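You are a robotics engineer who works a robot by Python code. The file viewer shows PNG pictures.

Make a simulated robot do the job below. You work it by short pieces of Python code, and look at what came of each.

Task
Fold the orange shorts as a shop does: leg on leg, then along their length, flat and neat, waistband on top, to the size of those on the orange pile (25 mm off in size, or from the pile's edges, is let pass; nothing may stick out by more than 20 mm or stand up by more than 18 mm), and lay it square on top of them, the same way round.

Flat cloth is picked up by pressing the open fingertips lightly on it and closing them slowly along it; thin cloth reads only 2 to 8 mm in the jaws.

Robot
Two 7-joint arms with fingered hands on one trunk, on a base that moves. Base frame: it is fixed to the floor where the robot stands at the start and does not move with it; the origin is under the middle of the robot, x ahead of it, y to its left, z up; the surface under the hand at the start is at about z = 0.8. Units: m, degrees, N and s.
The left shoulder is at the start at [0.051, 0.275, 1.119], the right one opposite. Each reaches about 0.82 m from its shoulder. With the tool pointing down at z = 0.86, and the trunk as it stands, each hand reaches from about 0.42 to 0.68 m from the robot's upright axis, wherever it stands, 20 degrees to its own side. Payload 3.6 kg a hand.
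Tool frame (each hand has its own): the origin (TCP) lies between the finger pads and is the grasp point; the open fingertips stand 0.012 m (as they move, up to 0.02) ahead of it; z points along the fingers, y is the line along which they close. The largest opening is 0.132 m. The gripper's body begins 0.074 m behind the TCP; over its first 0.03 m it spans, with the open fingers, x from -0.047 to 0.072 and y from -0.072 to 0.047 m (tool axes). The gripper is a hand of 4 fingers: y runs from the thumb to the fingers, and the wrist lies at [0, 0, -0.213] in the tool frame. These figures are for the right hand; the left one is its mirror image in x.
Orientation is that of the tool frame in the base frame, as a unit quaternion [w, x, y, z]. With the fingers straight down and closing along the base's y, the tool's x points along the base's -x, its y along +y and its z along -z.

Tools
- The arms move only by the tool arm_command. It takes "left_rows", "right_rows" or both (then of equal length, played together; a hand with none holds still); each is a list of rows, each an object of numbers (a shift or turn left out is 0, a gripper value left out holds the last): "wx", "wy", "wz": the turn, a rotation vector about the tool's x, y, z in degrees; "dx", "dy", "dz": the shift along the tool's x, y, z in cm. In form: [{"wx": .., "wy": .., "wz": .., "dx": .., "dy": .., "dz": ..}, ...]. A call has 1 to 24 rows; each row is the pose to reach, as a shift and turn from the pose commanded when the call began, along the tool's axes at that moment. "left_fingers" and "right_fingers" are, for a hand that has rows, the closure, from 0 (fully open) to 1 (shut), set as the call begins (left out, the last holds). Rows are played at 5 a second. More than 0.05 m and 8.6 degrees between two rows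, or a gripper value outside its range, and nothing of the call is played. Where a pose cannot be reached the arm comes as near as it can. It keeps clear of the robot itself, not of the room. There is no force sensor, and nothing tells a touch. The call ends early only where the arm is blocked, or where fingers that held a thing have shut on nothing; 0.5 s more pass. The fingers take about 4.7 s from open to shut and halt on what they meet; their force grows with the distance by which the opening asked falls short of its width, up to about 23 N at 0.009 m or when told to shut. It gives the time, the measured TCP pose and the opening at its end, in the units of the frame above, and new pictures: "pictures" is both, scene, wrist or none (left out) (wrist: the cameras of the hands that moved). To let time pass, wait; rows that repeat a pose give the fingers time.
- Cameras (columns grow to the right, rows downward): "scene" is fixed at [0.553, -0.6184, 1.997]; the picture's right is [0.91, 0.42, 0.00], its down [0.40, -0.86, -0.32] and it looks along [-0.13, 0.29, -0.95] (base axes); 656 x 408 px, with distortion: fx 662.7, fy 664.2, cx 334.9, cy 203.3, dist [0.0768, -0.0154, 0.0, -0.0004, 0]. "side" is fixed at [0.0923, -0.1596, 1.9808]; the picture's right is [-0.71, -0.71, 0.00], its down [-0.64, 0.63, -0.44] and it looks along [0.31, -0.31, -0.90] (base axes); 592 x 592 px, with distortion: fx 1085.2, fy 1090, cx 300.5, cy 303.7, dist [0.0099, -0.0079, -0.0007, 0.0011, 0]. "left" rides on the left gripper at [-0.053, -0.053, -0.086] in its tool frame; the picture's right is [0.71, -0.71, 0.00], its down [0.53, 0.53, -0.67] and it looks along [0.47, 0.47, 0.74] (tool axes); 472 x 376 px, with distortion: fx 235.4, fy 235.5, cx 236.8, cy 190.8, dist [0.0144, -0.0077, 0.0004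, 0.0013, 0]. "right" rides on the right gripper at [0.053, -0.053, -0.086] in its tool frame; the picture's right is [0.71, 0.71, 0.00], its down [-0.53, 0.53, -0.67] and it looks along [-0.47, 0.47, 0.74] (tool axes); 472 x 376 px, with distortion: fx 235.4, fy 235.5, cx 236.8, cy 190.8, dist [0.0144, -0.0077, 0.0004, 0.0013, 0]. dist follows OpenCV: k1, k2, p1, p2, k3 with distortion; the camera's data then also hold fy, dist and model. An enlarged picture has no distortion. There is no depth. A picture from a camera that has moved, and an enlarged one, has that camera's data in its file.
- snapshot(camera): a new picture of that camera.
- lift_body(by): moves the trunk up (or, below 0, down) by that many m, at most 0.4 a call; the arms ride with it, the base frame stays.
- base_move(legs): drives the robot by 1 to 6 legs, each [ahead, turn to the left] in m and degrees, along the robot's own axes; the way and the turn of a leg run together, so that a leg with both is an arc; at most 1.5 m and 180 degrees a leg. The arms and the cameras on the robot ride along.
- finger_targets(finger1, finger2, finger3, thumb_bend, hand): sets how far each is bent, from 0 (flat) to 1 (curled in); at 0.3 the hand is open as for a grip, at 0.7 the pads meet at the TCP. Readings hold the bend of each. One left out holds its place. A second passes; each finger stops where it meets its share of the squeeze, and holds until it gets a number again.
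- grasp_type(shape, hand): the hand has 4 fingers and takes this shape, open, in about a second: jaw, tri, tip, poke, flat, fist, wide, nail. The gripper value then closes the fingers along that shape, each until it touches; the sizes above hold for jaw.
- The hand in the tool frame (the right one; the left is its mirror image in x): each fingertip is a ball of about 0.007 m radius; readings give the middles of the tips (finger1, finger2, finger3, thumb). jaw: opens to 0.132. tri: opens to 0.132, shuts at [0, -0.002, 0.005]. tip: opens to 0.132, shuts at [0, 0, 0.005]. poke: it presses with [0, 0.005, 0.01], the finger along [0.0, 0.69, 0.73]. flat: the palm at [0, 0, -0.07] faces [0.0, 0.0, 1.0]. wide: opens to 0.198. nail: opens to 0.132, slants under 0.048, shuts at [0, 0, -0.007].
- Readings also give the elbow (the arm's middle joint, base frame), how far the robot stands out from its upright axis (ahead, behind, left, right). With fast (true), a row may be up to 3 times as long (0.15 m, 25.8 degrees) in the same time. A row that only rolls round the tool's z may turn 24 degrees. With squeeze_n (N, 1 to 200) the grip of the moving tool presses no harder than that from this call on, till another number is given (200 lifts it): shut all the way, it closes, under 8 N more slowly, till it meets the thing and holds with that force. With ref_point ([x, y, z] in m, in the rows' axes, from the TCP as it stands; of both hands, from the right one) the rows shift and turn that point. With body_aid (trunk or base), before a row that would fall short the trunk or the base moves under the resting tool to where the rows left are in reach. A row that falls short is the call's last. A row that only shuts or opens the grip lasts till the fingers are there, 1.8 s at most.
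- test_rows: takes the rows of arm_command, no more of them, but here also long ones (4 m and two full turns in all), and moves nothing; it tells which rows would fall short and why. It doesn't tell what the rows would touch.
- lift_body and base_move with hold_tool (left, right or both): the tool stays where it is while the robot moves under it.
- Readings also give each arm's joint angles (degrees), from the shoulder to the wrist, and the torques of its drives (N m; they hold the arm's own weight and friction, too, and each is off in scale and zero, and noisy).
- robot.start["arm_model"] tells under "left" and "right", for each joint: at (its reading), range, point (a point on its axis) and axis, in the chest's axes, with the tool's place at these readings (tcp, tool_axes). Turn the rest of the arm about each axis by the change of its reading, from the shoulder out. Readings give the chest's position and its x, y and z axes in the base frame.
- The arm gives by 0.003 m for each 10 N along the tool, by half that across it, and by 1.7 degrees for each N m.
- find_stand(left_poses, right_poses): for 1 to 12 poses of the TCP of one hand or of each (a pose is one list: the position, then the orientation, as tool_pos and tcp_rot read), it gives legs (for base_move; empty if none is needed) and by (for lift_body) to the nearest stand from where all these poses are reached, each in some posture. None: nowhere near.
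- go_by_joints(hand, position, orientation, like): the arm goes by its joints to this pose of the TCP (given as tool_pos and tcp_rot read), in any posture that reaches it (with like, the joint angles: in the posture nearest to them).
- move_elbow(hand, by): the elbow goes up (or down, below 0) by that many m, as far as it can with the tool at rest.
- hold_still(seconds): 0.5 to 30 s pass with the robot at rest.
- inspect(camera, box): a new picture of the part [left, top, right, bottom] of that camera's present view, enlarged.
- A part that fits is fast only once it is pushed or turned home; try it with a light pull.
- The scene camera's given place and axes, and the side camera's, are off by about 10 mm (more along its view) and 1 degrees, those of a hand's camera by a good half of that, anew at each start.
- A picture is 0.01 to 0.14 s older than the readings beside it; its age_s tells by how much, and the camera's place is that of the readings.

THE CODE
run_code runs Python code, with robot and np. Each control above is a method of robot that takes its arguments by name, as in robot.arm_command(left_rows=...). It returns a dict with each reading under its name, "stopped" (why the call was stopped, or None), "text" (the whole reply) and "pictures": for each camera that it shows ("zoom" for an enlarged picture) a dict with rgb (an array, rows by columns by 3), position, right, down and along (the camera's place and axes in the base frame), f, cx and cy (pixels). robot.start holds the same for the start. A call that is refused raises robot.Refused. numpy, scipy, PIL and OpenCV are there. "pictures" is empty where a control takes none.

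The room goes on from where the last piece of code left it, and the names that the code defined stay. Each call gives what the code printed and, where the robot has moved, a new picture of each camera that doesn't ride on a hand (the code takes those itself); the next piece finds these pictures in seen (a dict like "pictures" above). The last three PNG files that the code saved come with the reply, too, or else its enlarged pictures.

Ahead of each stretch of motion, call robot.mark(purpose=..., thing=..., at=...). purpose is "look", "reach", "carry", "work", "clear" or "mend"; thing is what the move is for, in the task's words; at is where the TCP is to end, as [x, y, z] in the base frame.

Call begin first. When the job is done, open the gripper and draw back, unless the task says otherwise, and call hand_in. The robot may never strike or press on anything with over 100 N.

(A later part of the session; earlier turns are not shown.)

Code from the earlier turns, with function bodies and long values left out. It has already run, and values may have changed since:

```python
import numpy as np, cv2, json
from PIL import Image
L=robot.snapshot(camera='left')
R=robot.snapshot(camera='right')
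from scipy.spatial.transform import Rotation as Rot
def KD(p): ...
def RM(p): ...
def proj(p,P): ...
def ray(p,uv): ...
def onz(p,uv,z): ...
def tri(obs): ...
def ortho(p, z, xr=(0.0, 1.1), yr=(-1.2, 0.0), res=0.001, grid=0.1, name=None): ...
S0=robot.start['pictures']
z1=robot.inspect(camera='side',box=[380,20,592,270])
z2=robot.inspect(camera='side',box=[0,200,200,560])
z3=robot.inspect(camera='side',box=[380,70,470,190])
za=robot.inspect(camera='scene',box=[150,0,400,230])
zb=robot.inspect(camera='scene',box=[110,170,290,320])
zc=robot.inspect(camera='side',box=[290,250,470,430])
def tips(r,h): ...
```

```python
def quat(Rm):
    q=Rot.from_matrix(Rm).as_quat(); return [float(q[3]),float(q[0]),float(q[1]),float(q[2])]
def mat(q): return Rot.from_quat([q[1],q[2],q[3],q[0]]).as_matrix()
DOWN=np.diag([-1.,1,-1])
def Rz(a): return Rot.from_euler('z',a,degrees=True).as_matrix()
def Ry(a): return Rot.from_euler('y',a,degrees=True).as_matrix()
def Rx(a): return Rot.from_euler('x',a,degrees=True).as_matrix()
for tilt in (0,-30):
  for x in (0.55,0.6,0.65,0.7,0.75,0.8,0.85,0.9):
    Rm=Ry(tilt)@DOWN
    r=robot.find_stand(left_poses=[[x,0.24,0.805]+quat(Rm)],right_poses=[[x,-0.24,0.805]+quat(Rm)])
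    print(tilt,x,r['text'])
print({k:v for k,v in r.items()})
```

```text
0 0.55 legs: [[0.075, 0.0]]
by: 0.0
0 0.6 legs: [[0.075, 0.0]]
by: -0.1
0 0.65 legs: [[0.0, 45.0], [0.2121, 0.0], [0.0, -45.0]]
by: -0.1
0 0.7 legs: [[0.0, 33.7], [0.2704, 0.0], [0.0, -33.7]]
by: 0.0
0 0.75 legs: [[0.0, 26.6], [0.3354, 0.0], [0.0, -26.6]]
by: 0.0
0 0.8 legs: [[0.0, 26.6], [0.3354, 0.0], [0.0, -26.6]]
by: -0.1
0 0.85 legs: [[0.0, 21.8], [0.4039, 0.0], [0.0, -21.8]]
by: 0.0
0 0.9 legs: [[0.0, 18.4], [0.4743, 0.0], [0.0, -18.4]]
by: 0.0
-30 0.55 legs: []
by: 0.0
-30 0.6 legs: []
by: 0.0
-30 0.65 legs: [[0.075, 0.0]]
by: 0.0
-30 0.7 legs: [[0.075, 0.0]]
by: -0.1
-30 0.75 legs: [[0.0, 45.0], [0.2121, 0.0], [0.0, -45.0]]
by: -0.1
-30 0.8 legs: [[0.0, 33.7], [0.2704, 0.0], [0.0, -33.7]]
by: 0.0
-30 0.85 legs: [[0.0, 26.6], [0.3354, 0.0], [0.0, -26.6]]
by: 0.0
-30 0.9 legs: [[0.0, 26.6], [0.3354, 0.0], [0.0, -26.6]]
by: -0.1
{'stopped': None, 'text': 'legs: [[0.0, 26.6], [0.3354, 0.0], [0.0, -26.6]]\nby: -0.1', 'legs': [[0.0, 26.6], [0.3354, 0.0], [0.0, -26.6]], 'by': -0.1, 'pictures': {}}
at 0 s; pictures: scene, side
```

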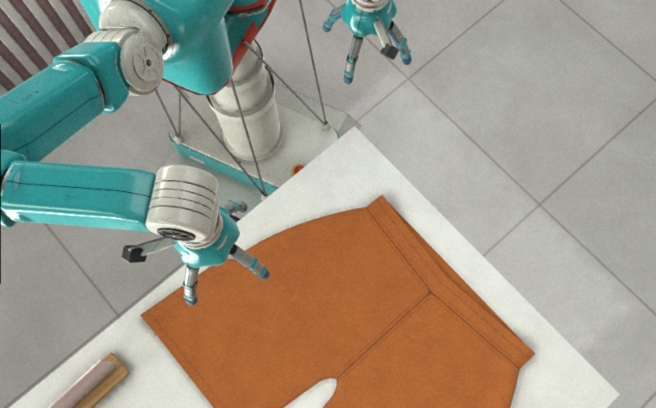

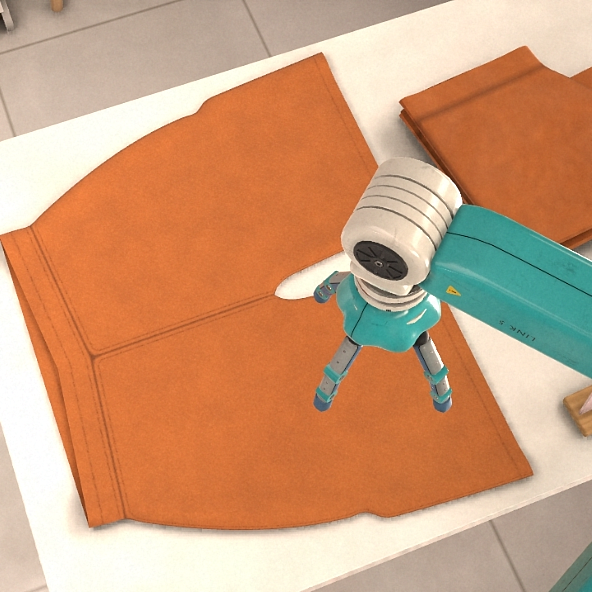

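```python
AM=robot.start['arm_model']
def fk(h,q,chest=None,full=False):
    m=AM[h]; R_=np.eye(3); t=np.zeros(3); pts=[]; axs=[]
    for i in range(7):
        a=np.array(m['axis'][i]);a=a/np.linalg.norm(a);p=np.array(m['point'][i])
        pts.append(R_@p+t);axs.append(R_@a)
        Ri=Rot.from_rotvec(a*np.radians(q[i]-m['at'][i])).as_matrix()
        t=t+R_@(p-Ri@p);R_=R_@Ri
    P=R_@np.array(m['tcp'])+t; Rt=R_@np.array(m['tool_axes']).T
    pts=np.array(pts);axs=np.array(axs)
    if chest is not None:
        cp,cR=chest;P=cp+cR@P;Rt=cR@Rt;pts=pts@cR.T+cp;axs=axs@cR.T
    return (P,Rt,pts,axs) if full else (P,Rt)
def chest_of(r): return np.array(r['chest position']),np.array(r['chest axes']).T
C0=chest_of(robot.start)
for h in('left','right'):
    P,Rt,pts,axs=fk(h,robot.start[h+'_joint angles'],C0,True);print(P,Rt.round(3),pts.round(3),np.linalg.norm(pts[3]-pts[1]),np.linalg.norm(pts[5]-pts[3]))
def ik(h,P,Rm,chest,q0,iters=80,margin=3):
    q=np.array(q0,float);rg=np.array(AM[h]['range'])
    for _ in range(iters):
        p,Rt,pts,axs=fk(h,q,chest,True)
        e=np.r_[P-p,0.25*Rot.from_matrix(Rm@Rt.T).as_rotvec()]
        if np.linalg.norm(e)<2e-4:break
        J=np.vstack([np.cross(axs,p-pts).T,0.25*axs.T])
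        free=np.ones(7,bool)
        for k in range(3):
            Jf=J*free
            dq=np.degrees(Jf.T@np.linalg.solve(Jf@Jf.T+3e-4*np.eye(6),e))
            bad=((q<=rg[:,0]+margin+1e-6)&(dq<0))|((q>=rg[:,1]-margin-1e-6)&(dq>0))
            if not bad.any():break
            free&=~bad
        s=max(1,abs(dq).max()/15);q=np.clip(q+dq/s,rg[:,0]+margin,rg[:,1]-margin)
    return q,np.linalg.norm(e)
def row(P0,R0,P,Rm):
    d=R0.T@(np.asarray(P)-P0)*100; w=np.degrees(Rot.from_matrix(R0.T@Rm).as_rotvec())
    return dict(wx=float(w[0]),wy=float(w[1]),wz=float(w[2]),dx=float(d[0]),dy=float(d[1]),dz=float(d[2]))
r=robot.start
P0=np.array(r['right_tool_pos']);R0=mat(r['right_tcp_rot'])
for tilt in (0,-30,-50):
  for x in (0.55,0.6,0.65,0.7,0.75,0.8,0.85):
    Rm=Ry(tilt)@DOWN;P=np.array([x,-0.27,0.805])
    t=robot.test_rows(right_rows=[row(P0,R0,P,Rm)])
    q,e=ik('right',P,Rm,C0,r['right_joint angles'])
    print(tilt,x,q.round(),round(e,4),t['text'])
```

```text
[ 0.35011105 -0.04819146  1.03113317] [[-1.     0.002 -0.003]
 [ 0.002  1.     0.005]
 [ 0.003  0.005 -1.   ]] [[ 0.03   0.215  1.097]
 [ 0.051  0.275  1.119]
 [ 0.143  0.271  1.135]
 [ 0.356  0.233  1.179]
 [ 0.374  0.141  1.203]
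 [ 0.351 -0.049  1.244]
 [ 0.351 -0.049  1.189]] 0.3134234072162517 0.28946213439312063
[ 0.31671647 -0.48242569  1.10237826] [[-1.     0.001  0.01 ]
 [ 0.001  1.    -0.001]
 [-0.01  -0.001 -1.   ]] [[ 0.03  -0.215  1.097]
 [ 0.041 -0.282  1.099]
 [ 0.032 -0.363  1.145]
 [ 0.039 -0.551  1.26 ]
 [ 0.131 -0.545  1.289]
 [ 0.315 -0.482  1.315]
 [ 0.315 -0.482  1.26 ]] 0.3133485696335472 0.2894871715158502
0 0.55 [-63. 144.  48. 106. -69.  38. 131.] 0.1416 every row is in reach
right fingertips at the last pose, as now bent (base frame): [[0.478, -0.27, 0.801], [0.55, -0.198, 0.802], [0.622, -0.27, 0.802], [0.55, -0.343, 0.802]]
0 0.6 [-63. 144.  48. 102. -68.  37. 127.] 0.1734 every row is in reach
right fingertips at the last pose, as now bent (base frame): [[0.528, -0.27, 0.802], [0.6, -0.198, 0.802], [0.672, -0.27, 0.802], [0.6, -0.343, 0.802]]
0 0.65 [-63. 144.  48.  97. -59.  34. 117.] 0.2077 every row is in reach
right fingertips at the last pose, as now bent (base frame): [[0.578, -0.27, 0.802], [0.65, -0.198, 0.802], [0.722, -0.27, 0.802], [0.65, -0.343, 0.802]]
0 0.7 [-63. 144.  48.  95. -59.  33. 115.] 0.2429 right hand would fall short: row 1 (row 1: the arm is stretched; short by 0.065 m and 0.0 degrees; no clear posture reaches the last pose from here; it does with the base 0.1 m ahead and 0.0 to the left; it does with the tool turned by [0.0, -30.0, 0.0] degrees about the base axes; with body_aid the robot looks for a place from which the rows are in reach)
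right fingertips at the last pose, as now bent (base frame): [[0.628, -0.27, 0.802], [0.7, -0.198, 0.802], [0.772, -0.27, 0.802], [0.7, -0.343, 0.802]]
0 0.75 [-63. 144.  50.  96. -70.  31. 127.] 0.2795 right hand would fall short: row 1 (row 1: the arm is stretched; short by 0.125 m and 0.0 degrees; no clear posture reaches the last pose from here; it does with the base 0.2 m ahead and 0.0 to the left; with body_aid the robot looks for a place from which the rows are in reach)
right fingertips at the last pose, as now bent (base frame): [[0.678, -0.27, 0.802], [0.75, -0.198, 0.802], [0.822, -0.27, 0.802], [0.75, -0.343, 0.802]]
0 0.8 [-63. 144.  50.  94. -70.  30. 125.] 0.3172 right hand would fall short: row 1 (row 1: the arm is stretched; short by 0.184 m and 0.0 degrees; no clear posture reaches the last pose from here; it does with the base 0.2 m ahead and 0.0 to the left; with body_aid the robot looks for a place from which the rows are in reach)
right fingertips at the last pose, as now bent (base frame): [[0.728, -0.27, 0.802], [0.8, -0.198, 0.802], [0.872, -0.27, 0.802], [0.8, -0.343, 0.802]]
0 0.85 [-63. 144.  50.  92. -69.  28. 123.] 0.3561 right hand would fall short: row 1 (row 1: the arm is stretched; short by 0.241 m and 0.0 degrees; no clear posture reaches the last pose from here; it does with the base 0.3 m ahead and 0.0 to the left; with body_aid the robot looks for a place from which the rows are in reach)
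right fingertips at the last pose, as now bent (base frame): [[0.778, -0.27, 0.802], [0.85, -0.198, 0.802], [0.922, -0.27, 0.802], [0.85, -0.343, 0.802]]
-30 0.55 [ -63.  144.   44.  113. -115.   25.  169.] 0.1058 every row is in reach
right fingertips at the last pose, as now bent (base frame): [[0.49, -0.27, 0.766], [0.552, -0.198, 0.802], [0.614, -0.27, 0.838], [0.552, -0.343, 0.802]]
-30 0.6 [ -63.  144.   44.  110. -116.   23.  169.] 0.135 every row is in reach
right fingertips at the last pose, as now bent (base frame): [[0.54, -0.27, 0.766], [0.602, -0.198, 0.802], [0.664, -0.27, 0.838], [0.602, -0.343, 0.802]]
-30 0.65 [ -63.  144.   44.  105. -106.   19.  158.] 0.1674 every row is in reach
right fingertips at the last pose, as now bent (base frame): [[0.59, -0.27, 0.766], [0.652, -0.198, 0.802], [0.714, -0.27, 0.838], [0.652, -0.343, 0.802]]
-30 0.7 [ -63.  144.   50.  103. -105.   27.  157.] 0.2038 every row is in reach
right fingertips at the last pose, as now bent (base frame): [[0.64, -0.27, 0.766], [0.702, -0.198, 0.802], [0.764, -0.27, 0.839], [0.702, -0.343, 0.803]]
-30 0.75 [ -63.  144.   51.  100. -101.   26.  152.] 0.2401 every row is in reach
right fingertips at the last pose, as now bent (base frame): [[0.69, -0.27, 0.766], [0.752, -0.198, 0.803], [0.814, -0.27, 0.839], [0.752, -0.343, 0.803]]
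-30 0.8 [-63. 144.  44.  95. -96.  11. 144.] 0.2791 right hand would fall short: row 1 (row 1: the arm is stretched; short by 0.069 m and 3.0 degrees; the last pose is in reach with the trunk moved by -0.25 m; with body_aid the robot looks for a place from which the rows are in reach)
right fingertips at the last pose, as now bent (base frame): [[0.74, -0.27, 0.767], [0.802, -0.198, 0.803], [0.864, -0.27, 0.839], [0.802, -0.343, 0.803]]
-30 0.85 [-63. 144.  42.  93. -93.   7. 142.] 0.317 right hand would fall short: row 1 (row 1: the arm is stretched; short by 0.136 m and 7.0 degrees; no clear posture reaches the last pose from here; it does with the base 0.1 m ahead and 0.0 to the left and the trunk moved by -0.3; with body_aid the robot looks for a place from which the rows are in reach)
right fingertips at the last pose, as now bent (base frame): [[0.79, -0.27, 0.767], [0.852, -0.198, 0.803], [0.914, -0.27, 0.839], [0.852, -0.343, 0.803]]
-50 0.55 [  50.   60.  -65.  113. -161.   63.  169.] 0.0057 every row is in reach
right fingertips at the last pose, as now bent (base frame): [[0.507, -0.27, 0.748], [0.553, -0.198, 0.803], [0.6, -0.27, 0.859], [0.553, -0.343, 0.803]]
-50 0.6 [  42.   49.  -49.  102. -161.   62.  152.] 0.0002 every row is in reach
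right fingertips at the last pose, as now bent (base frame): [[0.557, -0.27, 0.748], [0.603, -0.198, 0.803], [0.65, -0.27, 0.859], [0.603, -0.343, 0.803]]
-50 0.65 [ -63.  144.   41.  102. -124.   11.  169.] 0.1688 every row is in reach
right fingertips at the last pose, as now bent (base frame): [[0.607, -0.27, 0.748], [0.653, -0.198, 0.803], [0.7, -0.27, 0.859], [0.653, -0.343, 0.804]]
-50 0.7 [ -63.  144.   49.  104. -122.   24.  169.] 0.1983 every row is in reach
right fingertips at the last pose, as now bent (base frame): [[0.657, -0.27, 0.748], [0.703, -0.198, 0.804], [0.75, -0.27, 0.859], [0.703, -0.343, 0.804]]
-50 0.75 [ -63.  144.   49.  102. -122.   23.  169.] 0.2318 every row is in reach
right fingertips at the last pose, as now bent (base frame): [[0.707, -0.27, 0.748], [0.753, -0.198, 0.804], [0.8, -0.27, 0.859], [0.753, -0.343, 0.804]]
-50 0.8 [ -63.  144.   49.   99. -123.   20.  169.] 0.2689 right hand would fall short: row 1 (row 1: the arm is stretched; short by 0.008 m and 1.0 degrees; the last pose is in reach with the trunk moved by -0.05 m; with body_aid the robot looks for a place from which the rows are in reach)
right fingertips at the last pose, as now bent (base frame): [[0.757, -0.27, 0.749], [0.803, -0.198, 0.804], [0.85, -0.27, 0.859], [0.803, -0.343, 0.804]]
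-50 0.85 [ -63.  144.   49.   97. -124.   19.  169.] 0.3075 right hand would fall short: row 1 (row 1: the arm is stretched; short by 0.07 m and 6.0 degrees; the last pose is in reach with the trunk moved by -0.2 m; with body_aid the robot looks for a place from which the rows are in reach)
right fingertips at the last pose, as now bent (base frame): [[0.807, -0.27, 0.749], [0.853, -0.198, 0.804], [0.9, -0.27, 0.859], [0.853, -0.343, 0.804]]
at 0 s; pictures: scene, side
```

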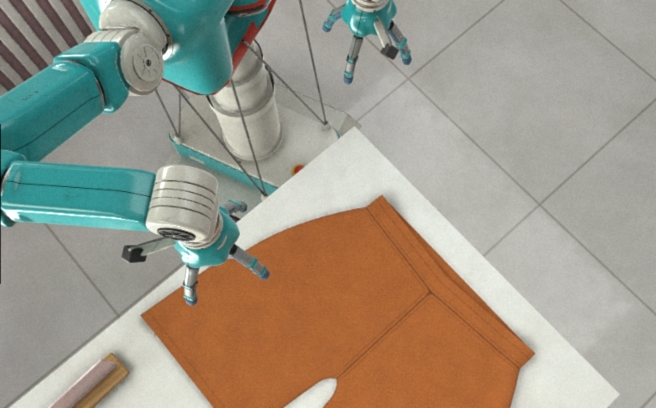

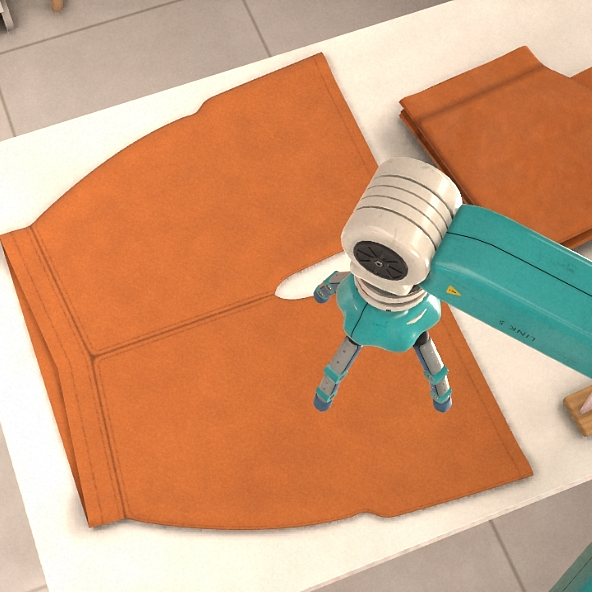

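```python
def crops(p,pts,half=14,scale=10,name='crops.png',cols=4,marks=None):
    tiles=[]
    for i,(u,v) in enumerate(pts):
        M=np.array([[scale,0,-(u-half)*scale],[0,scale,-(v-half)*scale]],float)
        t=cv2.warpAffine(np.ascontiguousarray(p['rgb']),M,(2*half*scale,2*half*scale),flags=cv2.INTER_CUBIC)
        c=half*scale
        for a,b in(((c-14,c),(c-4,c)),((c+4,c),(c+14,c)),((c,c-14),(c,c-4)),((c,c+4),(c,c+14))): cv2.line(t,a,b,(0,255,0),1)
        cv2.putText(t,f'{i}:{u:.1f},{v:.1f}',(3,14),0,0.5,(0,0,255),1); tiles.append(t)
    while len(tiles)%cols: tiles.append(np.zeros_like(tiles[0]))
    Image.fromarray(np.vstack([np.hstack(tiles[i:i+cols]) for i in range(0,len(tiles),cols)])).save(name)
sc=[(357,127),(384,195),(366,207),(430,292),(333,378),(535,354),(519,369),(141,316),(619,400),(411,78),(541,204),(117,317)]
sd=[(90,527),(127,517),(94,356),(275,291),(1,236),(31,226),(533,476),(323,53),(563,399),(400,101),(527,46),(545,65)]
rc=[(343,204),(275.5,209.5),(273.5,194),(189,210),(7,9.5),(284,59),(343,83),(341,48)]
crops(S0['scene'],sc,name='c1.png');crops(S0['side'],sd,name='c2.png');crops(R['pictures']['right'],rc,name='c3.png')
```

```text
at 0 s; pictures: c1.png, c2.png, c3.png
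```

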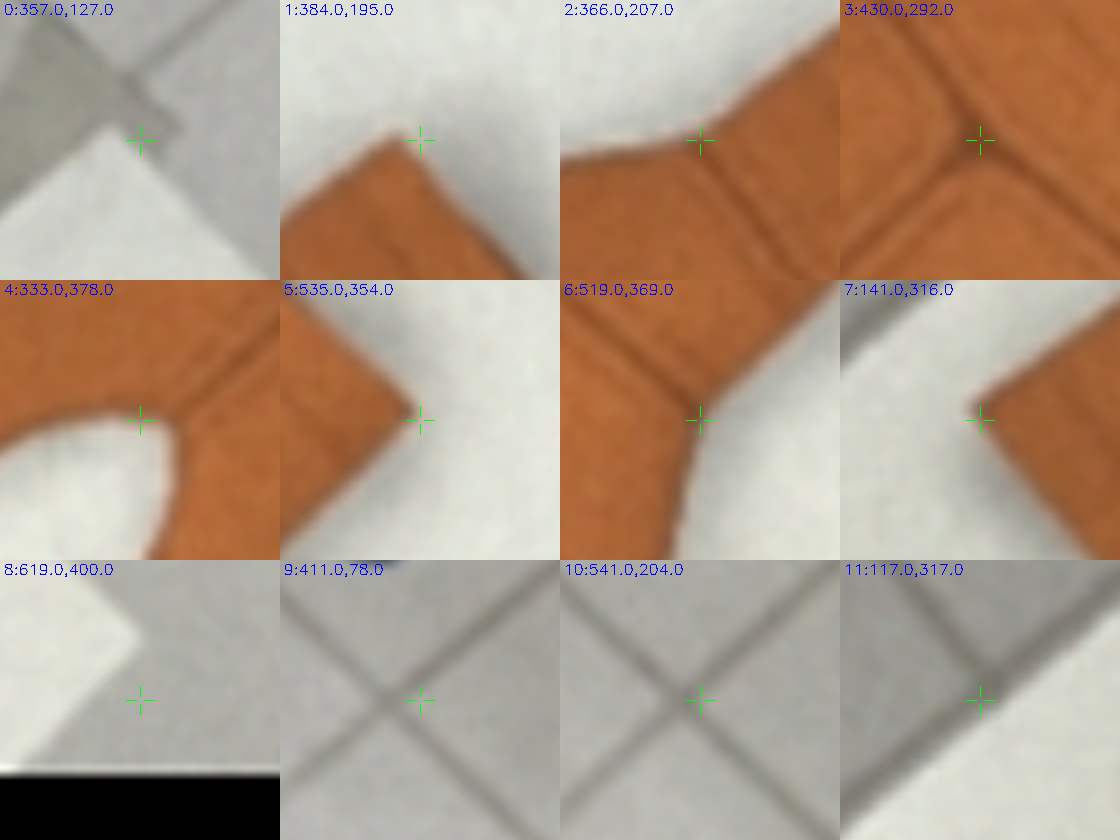

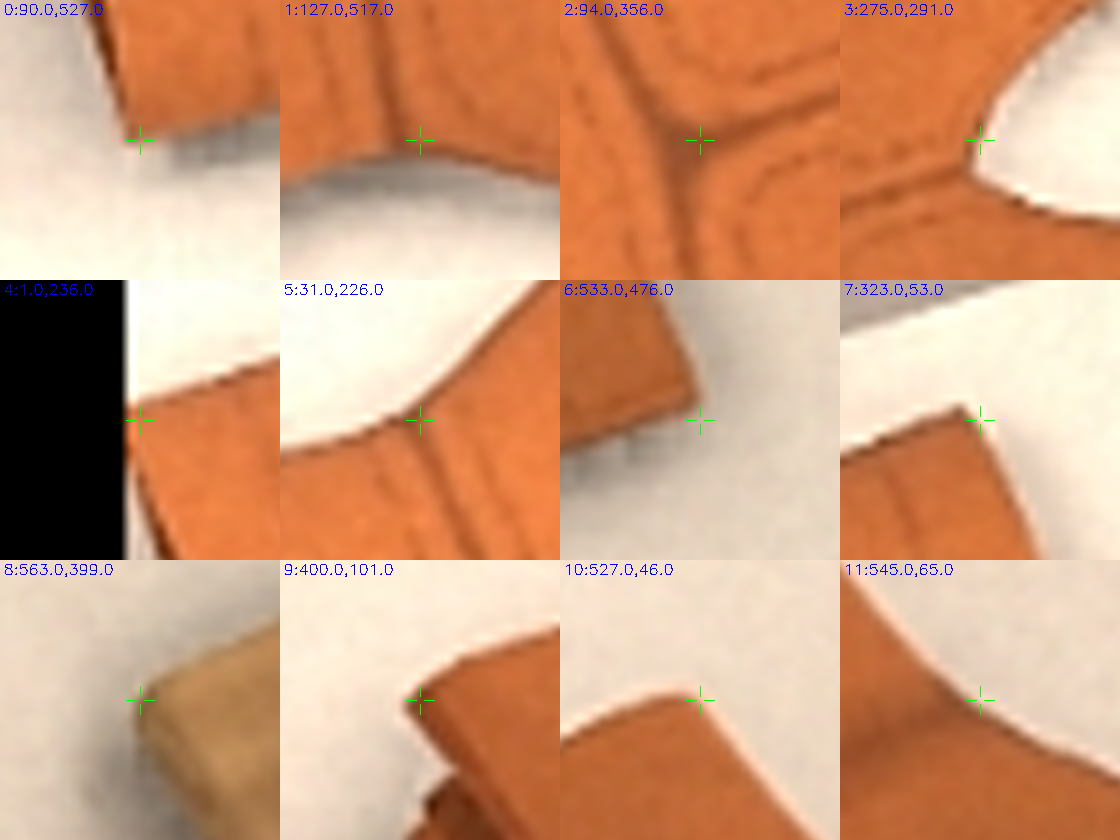

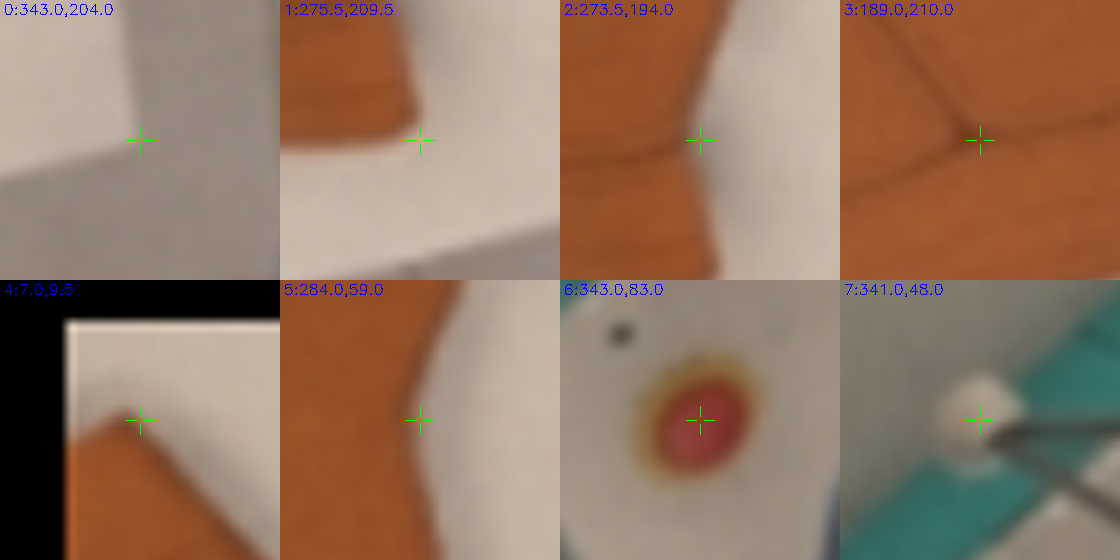

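```python
from scipy.optimize import least_squares
def corr(p,c):
    # c: shift in camera axes (3), rotation vector in camera axes (3)
    Rm=RM(p); q=dict(p); q['position']=np.array(p['position'])+c[:3]@Rm
    R2=Rot.from_rotvec(c[3:]).as_matrix().T@Rm
    q['right'],q['down'],q['along']=R2; return q
OBS=[] # (cam, pic, name or xyz, uv, sigma px)
def add(cam,p,d,s):
    p={k:v for k,v in p.items() if k!='rgb'}
    for k,uv in (d.items() if isinstance(d,dict) else d): OBS.append((cam,p,k,np.array(uv,float),s))
add('scene',S0['scene'],dict(TC=(354.1,125.5),NW=(381.7,194.1),NS=(366,206.5),CT=(428.7,292.3),CR=(336.3,377.8),FW=(534.8,353.0),FS=(519.3,368.3),NH=(139.8,314.7),TF=(619.2,393.7)),0.5)
add('side',S0['side'],dict(NW=(88.7,527.3),NS=(124.6,518.0),CT=(92.3,356.3),CR=(274.3,294.2),FW=(-0.6,234.8),FS=(30,225.2),NH=(533.3,474.3)),0.7)
add('right',R['pictures']['right'],dict(TC=(342.8,204.2),NS=(272.3,194.3),CT=(187.3,209.5),BT=(343,83.7),RF=(341,48)),0.6)
add('right',R['pictures']['right'],dict(NW=(275.5,209)),1.2)
add('left',L['pictures']['left'],dict(TC=(267,20),BT=(278.2,56),LF=(243.5,90)),1.2)
add('scene',za['pictures']['zoom'],dict(LF=(420,225),RF=(310,354),BT=(371,305)),2.5)
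tl,tr=tips(robot.start,'left'),tips(robot.start,'right')
add('scene',za['pictures']['zoom'],[(tl[0],(564.5,107)),(tl[2],(420.5,49)),(tl[3],(459.5,141.5))],4)
add('scene',zb['pictures']['zoom'],[(tr[1],(443.5,102.5)),(tr[2],(501.5,287)),(tr[3],(303.5,356))],7)
add('side',zc['pictures']['zoom'],[(tr[0],(501,502.5)),(tr[1],(107.5,499)),(tr[2],(104.5,147.5))],10)
CAMS=['scene','side','left','right']
ZPRI=dict(TC=(0,1e-4),TF=(0,1e-4),CT=(0.005,0.003),CR=(0.004,0.003),NH=(0.005,0.004))
def bundle(verbose=True):
    names=sorted({o[2] for o in OBS if isinstance(o[2],str)})
    X0=[]
    for n in names:
        ob=[(o[1],o[3]) for o in OBS if isinstance(o[2],str) and o[2]==n]
        X0.append(tri(ob)[0] if len(ob)>1 and n not in ZPRI else onz(ob[0][0],ob[0][1],0.8)[0])
    x0=np.r_[np.zeros(24),0.8,np.ravel(X0)]
    def res(x):
        C=x[:24].reshape(4,6);X=x[25:].reshape(-1,3);r=[]
        for cam,p,k,uv,s in OBS:
            P=X[names.index(k)] if isinstance(k,str) else k
            r+=list((proj(corr(p,C[CAMS.index(cam)]),P)[0]-uv)/s)
        for i in range(4):
            f=1 if i<2 else 0.55
            r+=list(C[i]/(f*np.array([.007,.007,.012,.011,.011,.011])))
        for n,(dz,s) in ZPRI.items():
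            if n in names:r.append((X[names.index(n)][2]-x[24]-dz)/s)
        return np.array(r)
    s=least_squares(res,x0,x_scale=0.01,loss='soft_l1',f_scale=2)
    cov=np.linalg.inv(s.jac.T@s.jac)
    C=dict(zip(CAMS,s.x[:24].reshape(4,6)));X=dict(zip(names,s.x[25:].reshape(-1,3)))
    if verbose:
        print('cost',s.cost,'table z',s.x[24],'+-',cov[24,24]**.5)
        for c in C:print(c,(C[c][:3]*1000).round(1),np.degrees(C[c][3:]).round(2))
        for n in X:print(n,X[n].round(4))
        rr=res(s.x)[:2*len(OBS)].reshape(-1,2)
        for o,e in zip(OBS,rr):
            if np.linalg.norm(e)>2:print('big',o[0],o[2],e.round(1))
    return C,X,s.x[24]
CAL,PT,ZT=bundle()
def cc(cam,p): return corr(p,CAL[cam])
ev=PT['TF']-PT['TC'];print(np.linalg.norm(ev),np.degrees(np.arctan2(ev[1],ev[0])))
ortho(cc('scene',S0['scene']),0.0,(-1.2,1.2),(-1.4,1.0),res=0.002,grid=0.2,name='floor1.png')
ortho(cc('left',L['pictures']['left']),0.0,(-1.6,0.8),(-1.2,1.2),res=0.002,grid=0.2,name='floor2.png');
```

```text
cost 10.126127577631483 table z 0.8083943855973312 +- 0.005249819757440361
scene [ 6.9  3.9 -3.3] [-0.05 -0.02 -0.07]
side [2.  4.1 7.9] [-0.07 -0.19 -0.12]
left [-0.4 -0.2  2. ] [ 0.3  -0.27 -0.11]
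right [ 1.1 -3.5 -5.1] [0.2  0.35 0.18]
BT [ 0.1873 -0.0581  0.2759]
CR [ 0.5297 -0.5472  0.8125]
CT [ 0.6189 -0.3414  0.814 ]
FS [ 0.8077 -0.3981  0.817 ]
FW [ 0.8227 -0.3627  0.8182]
LF [0.2066 0.0762 0.3345]
NH [ 0.1687 -0.5959  0.8135]
NS [ 0.4486 -0.243   0.8161]
NW [ 0.4664 -0.209   0.8208]
RF [ 0.1333 -0.1606  0.2549]
TC [ 0.3587 -0.0982  0.8084]
TF [ 0.9748 -0.3626  0.8084]
0.6704525112157826 -23.23280215748923
at 0 s; pictures: floor1.png, floor2.png
```

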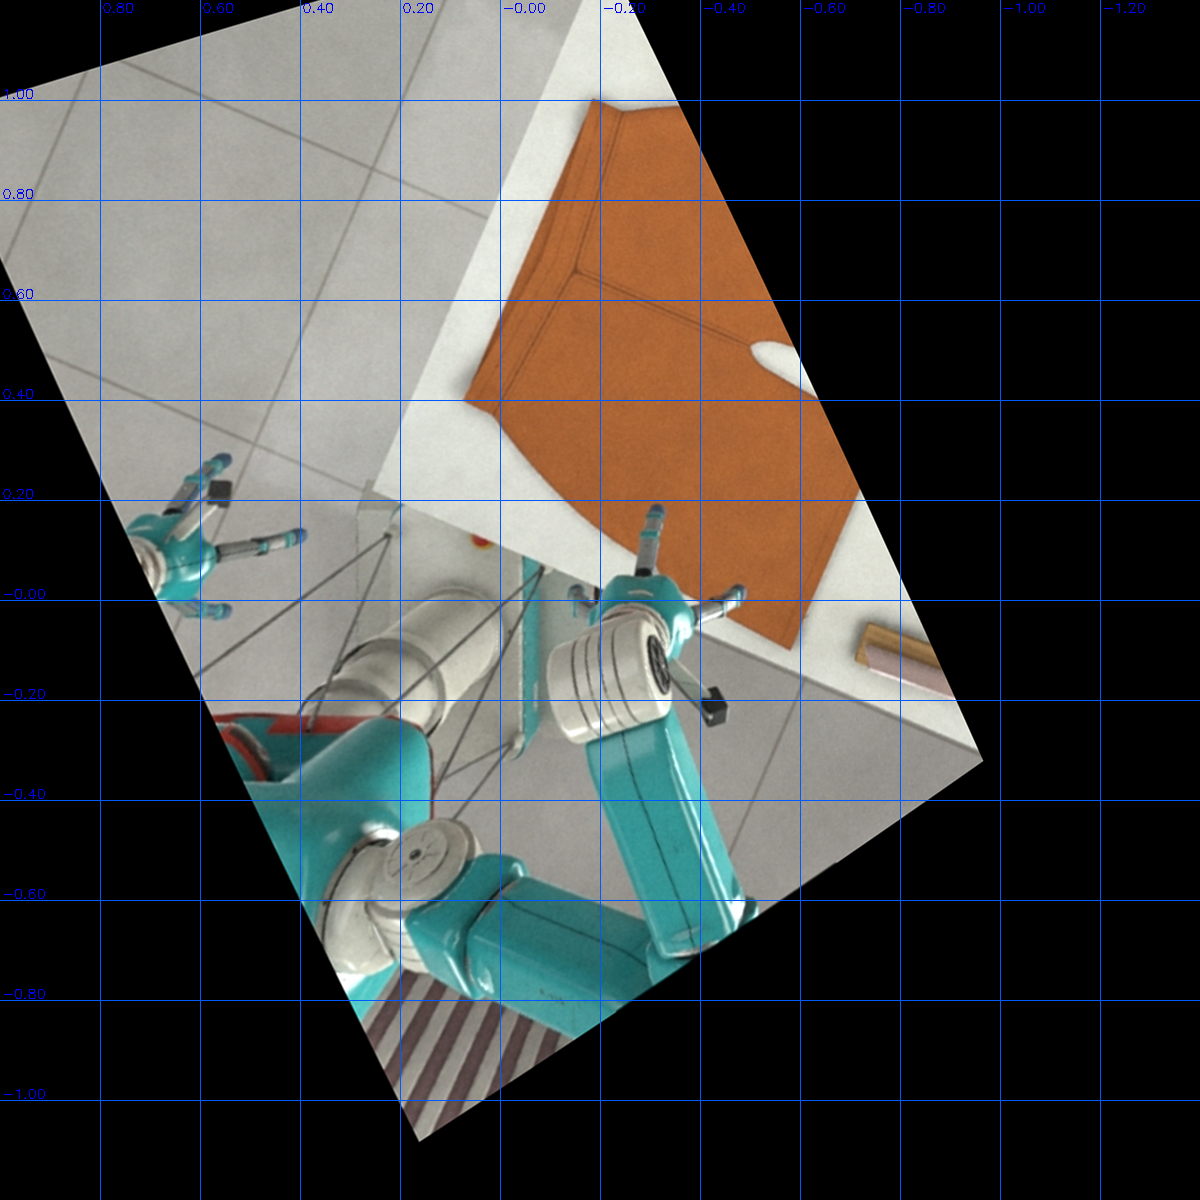

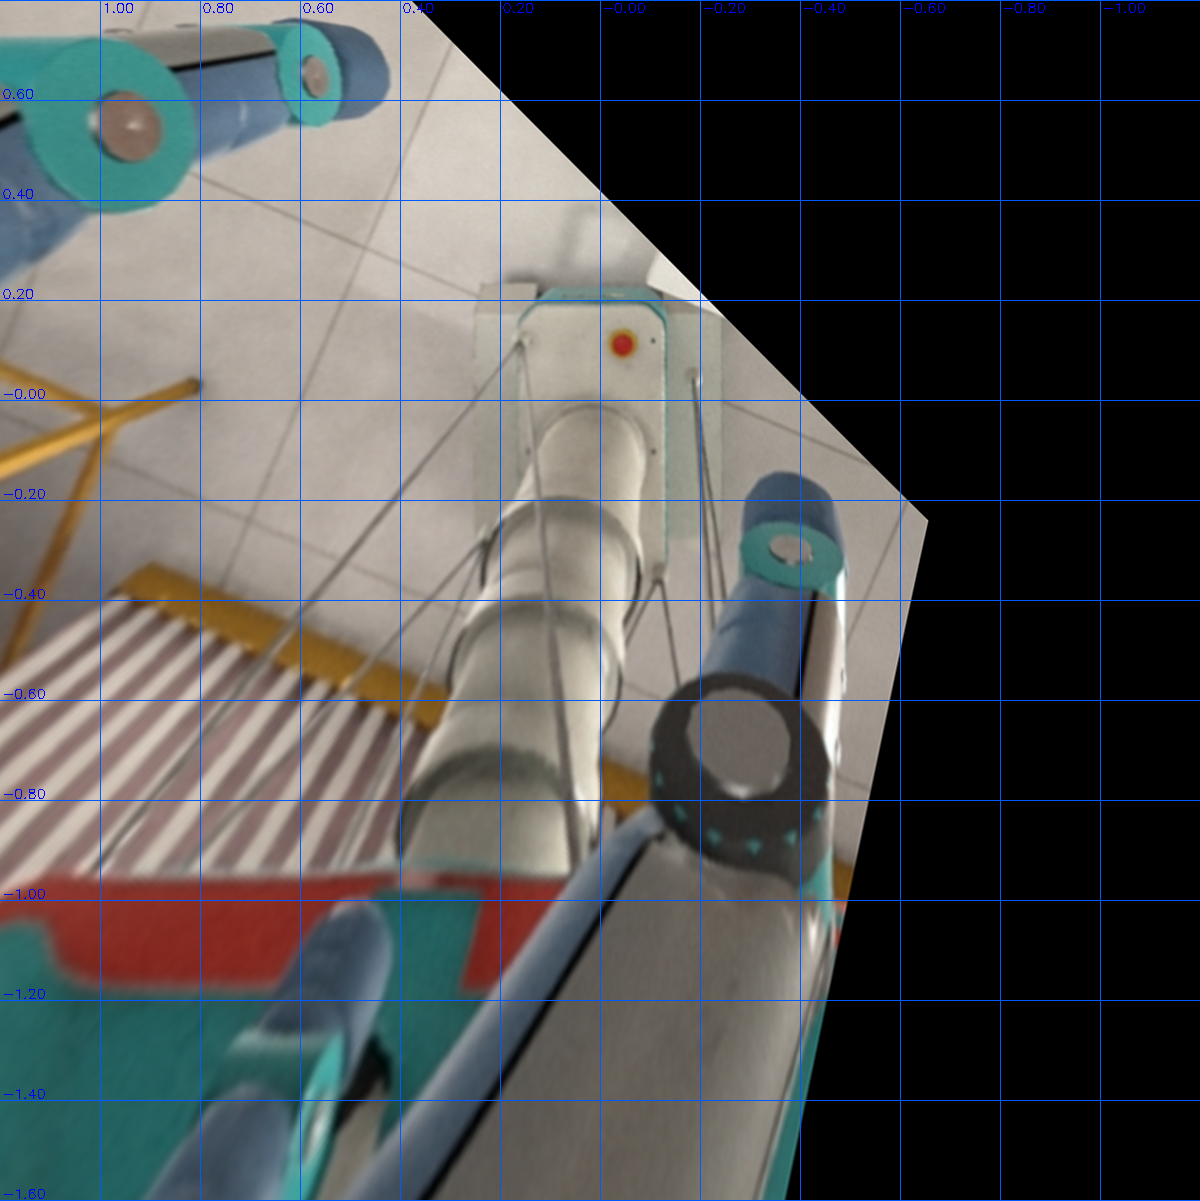

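```python
TH=-23.2
EV=np.array([np.cos(np.radians(TH)),np.sin(np.radians(TH)),0]);EU=np.array([EV[1],-EV[0],0]);EZ=np.array([0,0,1.])
O=np.array([0.3587,-0.0982,0.0]);TM=np.array([EU,EV,EZ]).T
def W(u,v,z): return O+u*EU+v*EV+z*EZ
def T(P): return (np.asarray(P,float)-O)@TM
def topo(p,z,ur=(-0.1,1.1),vr=(-0.15,0.75),res=0.001,grid=0.1,name=None):
    us=np.arange(ur[0],ur[1],res);vs=np.arange(vr[1],vr[0],-res)
    V,U=np.meshgrid(vs,us,indexing='ij')
    P=O+U.reshape(-1,1)*EU+V.reshape(-1,1)*EV+z*EZ
    uv=proj(p,P).reshape(U.shape+(2,)).astype(np.float32)
    im=cv2.remap(np.ascontiguousarray(p['rgb']),uv[...,0],uv[...,1],cv2.INTER_CUBIC)
    if grid:
        g=im.copy()
        for v in np.arange(np.ceil(vr[0]/grid)*grid,vr[1],grid):
            r=int(round((vr[1]-v)/res)); cv2.line(g,(0,r),(im.shape[1],r),(0,90,255),1); cv2.putText(im,f'{v:.2f}',(2,r-2),0,0.45,(0,0,255),1);cv2.putText(g,f'{v:.2f}',(2,r-2),0,0.45,(0,0,255),1)
        for u in np.arange(np.ceil(ur[0]/grid)*grid,ur[1],grid):
            c=int(round((u-ur[0])/res)); cv2.line(g,(c,0),(c,im.shape[0]),(0,90,255),1); cv2.putText(im,f'{u:.2f}',(c+2,12),0,0.45,(0,0,255),1);cv2.putText(g,f'{u:.2f}',(c+2,12),0,0.45,(0,0,255),1)
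        im=cv2.addWeighted(im,0.5,g,0.5,0)
    if name: Image.fromarray(im).save(name)
    return im
def show(r):
    b=r['robot x, y, heading'];print('t',r['time_s'],'stopped',r['stopped'],'base uv',T([b[0],b[1],0])[:2].round(3),'hdg',round(b[2]-TH,1))
    for h in('left','right'):
        print(h,T(r[h+'_tool_pos']).round(4),'w',r[h+'_gripper_width'],'q',r[h+'_joint angles'],'tq',r[h+'_joint torques'])
for n in PT:print(n,T(PT[n]).round(4))
b=robot.start['robot x, y, heading']
A=W(0.40,-0.42,0);d=A[:2]-np.array(b[:2]);hd=np.degrees(np.arctan2(-d[1],-d[0]))
legs=[[0,float(hd-b[2])],[-float(np.linalg.norm(d)),0],[0,float(TH+6-hd)]];print(legs)
robot.mark(purpose='reach',thing='orange shorts',at=W(0.505,0.035,0.825).tolist())
r=robot.base_move(legs=legs);show(r)
L1=robot.snapshot(camera='left')['pictures']['left'];R1=robot.snapshot(camera='right')['pictures']['right']
Image.fromarray(np.hstack([L1['rgb'],R1['rgb']])).resize((1888,752),Image.LANCZOS).save('hands.png')
S1=robot.snapshot(camera='side')['pictures']['side']
topo(cc('side',S1),ZT,name='t_side.png');
```

```text
BT [ 0.0307 -0.1734  0.2759]
CR [0.3453 0.3341 0.8125]
CT [0.121 0.335 0.814]
FS [0.0988 0.5308 0.817 ]
FW [0.0604 0.5307 0.8182]
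LF [-0.1004 -0.2085  0.3345]
NH [0.5323 0.0215 0.8135]
NS [0.0977 0.1397 0.8161]
NW [0.0595 0.1426 0.8208]
RF [ 0.1461 -0.1826  0.2549]
TC [-1.000e-04  0.000e+00  8.084e-01]
TF [3.000e-04 6.705e-01 8.084e-01]
[[0, 58.52058060226068], [-0.3520036952783819, 0], [0, -75.72058060226068]]
t 8.4 stopped None base uv [ 0.367 -0.418] hdg 6.7
left [ 0.3764 -0.0638  1.0293] w 0.1319 q [103.0, 18.1, -60.3, 91.7, -79.3, 102.3, 6.8] tq [11.74, 4.89, 5.76, -1.75, -0.02, -0.16, 0.05]
right [ 0.8121 -0.045   1.1004] w 0.1319 q [30.3, 120.9, -10.5, 107.2, -56.3, 97.4, 108.6] tq [5.4, 9.97, 4.62, -1.65, -0.04, 0.0, 0.06]
at 8 s; pictures: scene, side, hands.png, t_side.png
```

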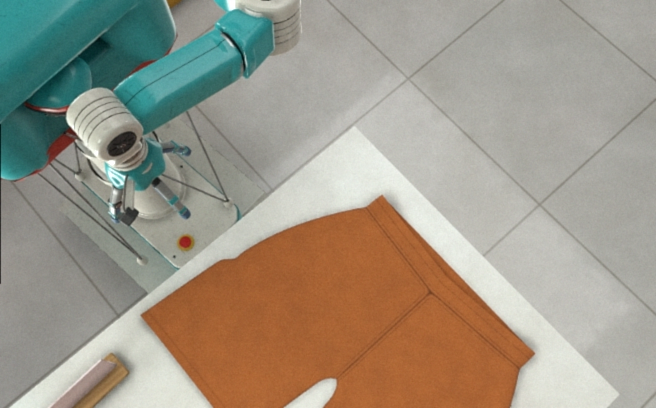

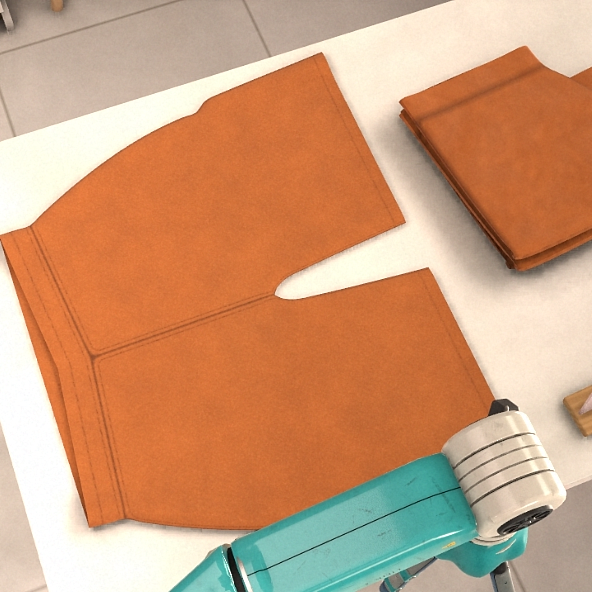

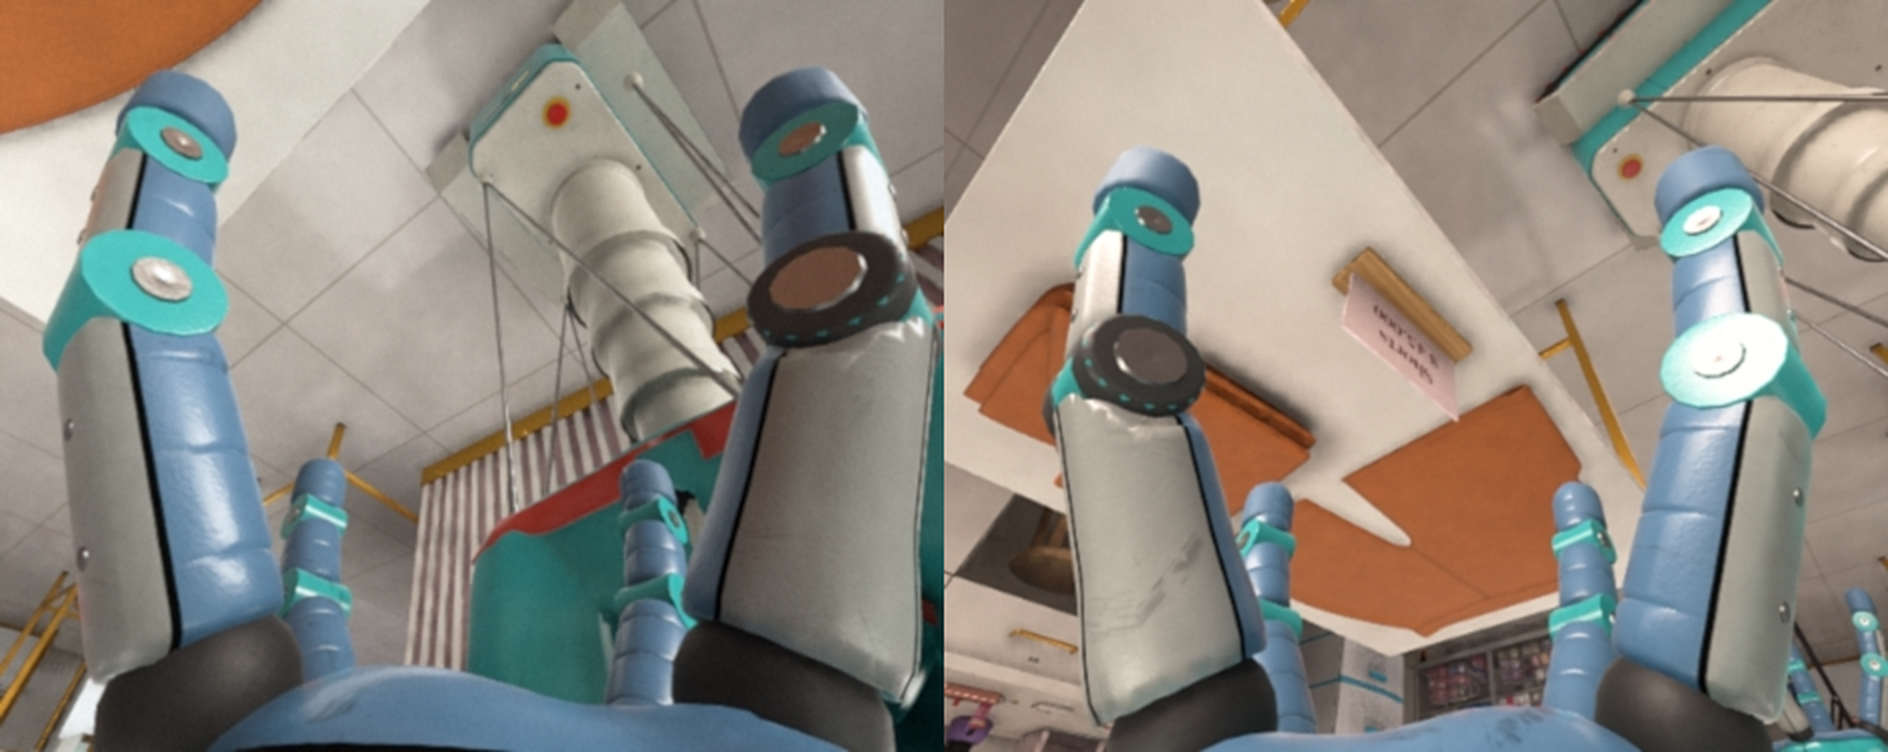

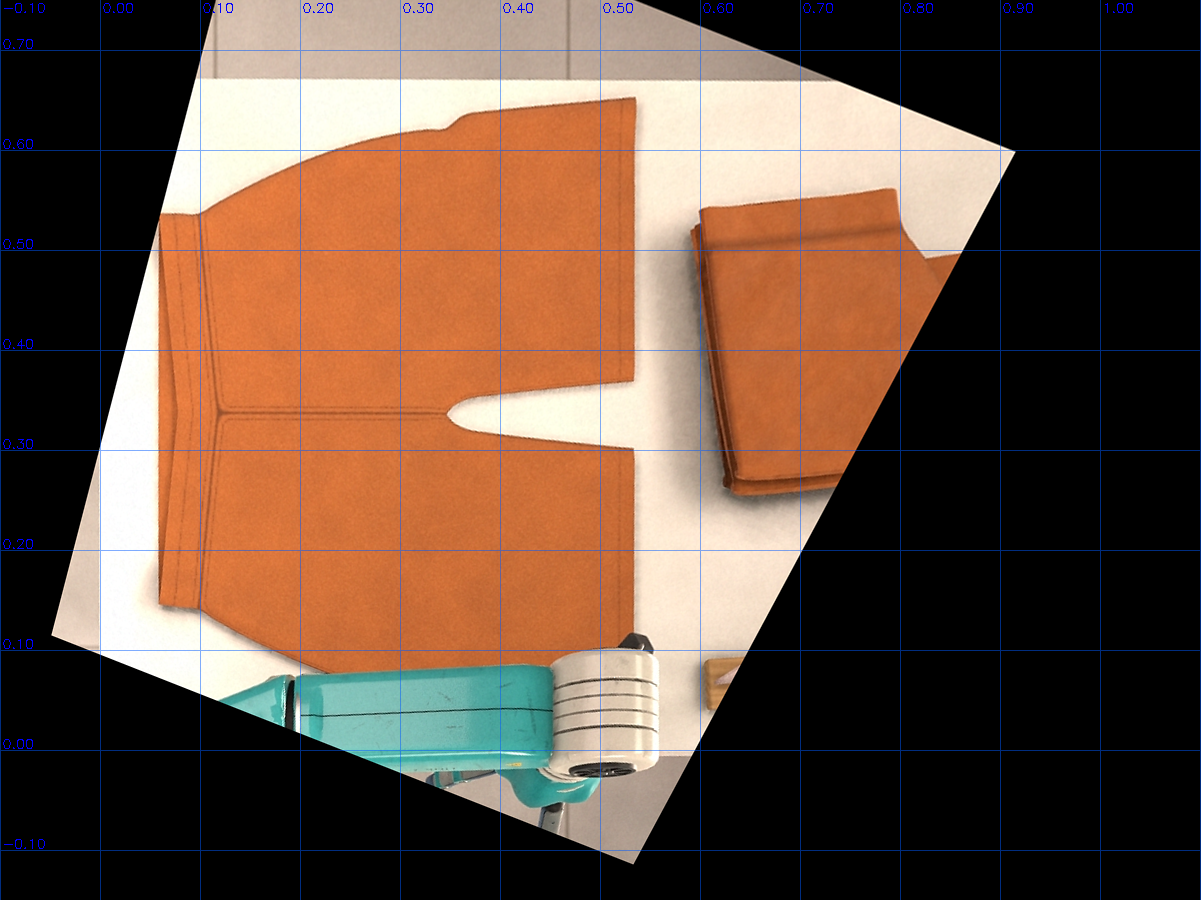

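```python
zp=robot.inspect(camera='side',box=[390,30,592,290])['pictures']['zoom']
zr=robot.inspect(camera='right',box=[0,110,330,340])['pictures']['zoom']
Image.fromarray(cv2.resize(zp['rgb'],None,fx=2,fy=2,interpolation=cv2.INTER_CUBIC)).save('zp.png')
Image.fromarray(cv2.resize(zr['rgb'],None,fx=3,fy=3,interpolation=cv2.INTER_CUBIC)).save('zr.png')
topo(cc('right',R1),ZT+0.03,ur=(0.0,1.2),name='t_right.png');print(zr['rgb'].shape)
```

```text
(376, 472, 3)
at 8 s; pictures: zp.png, zr.png, t_right.png
```

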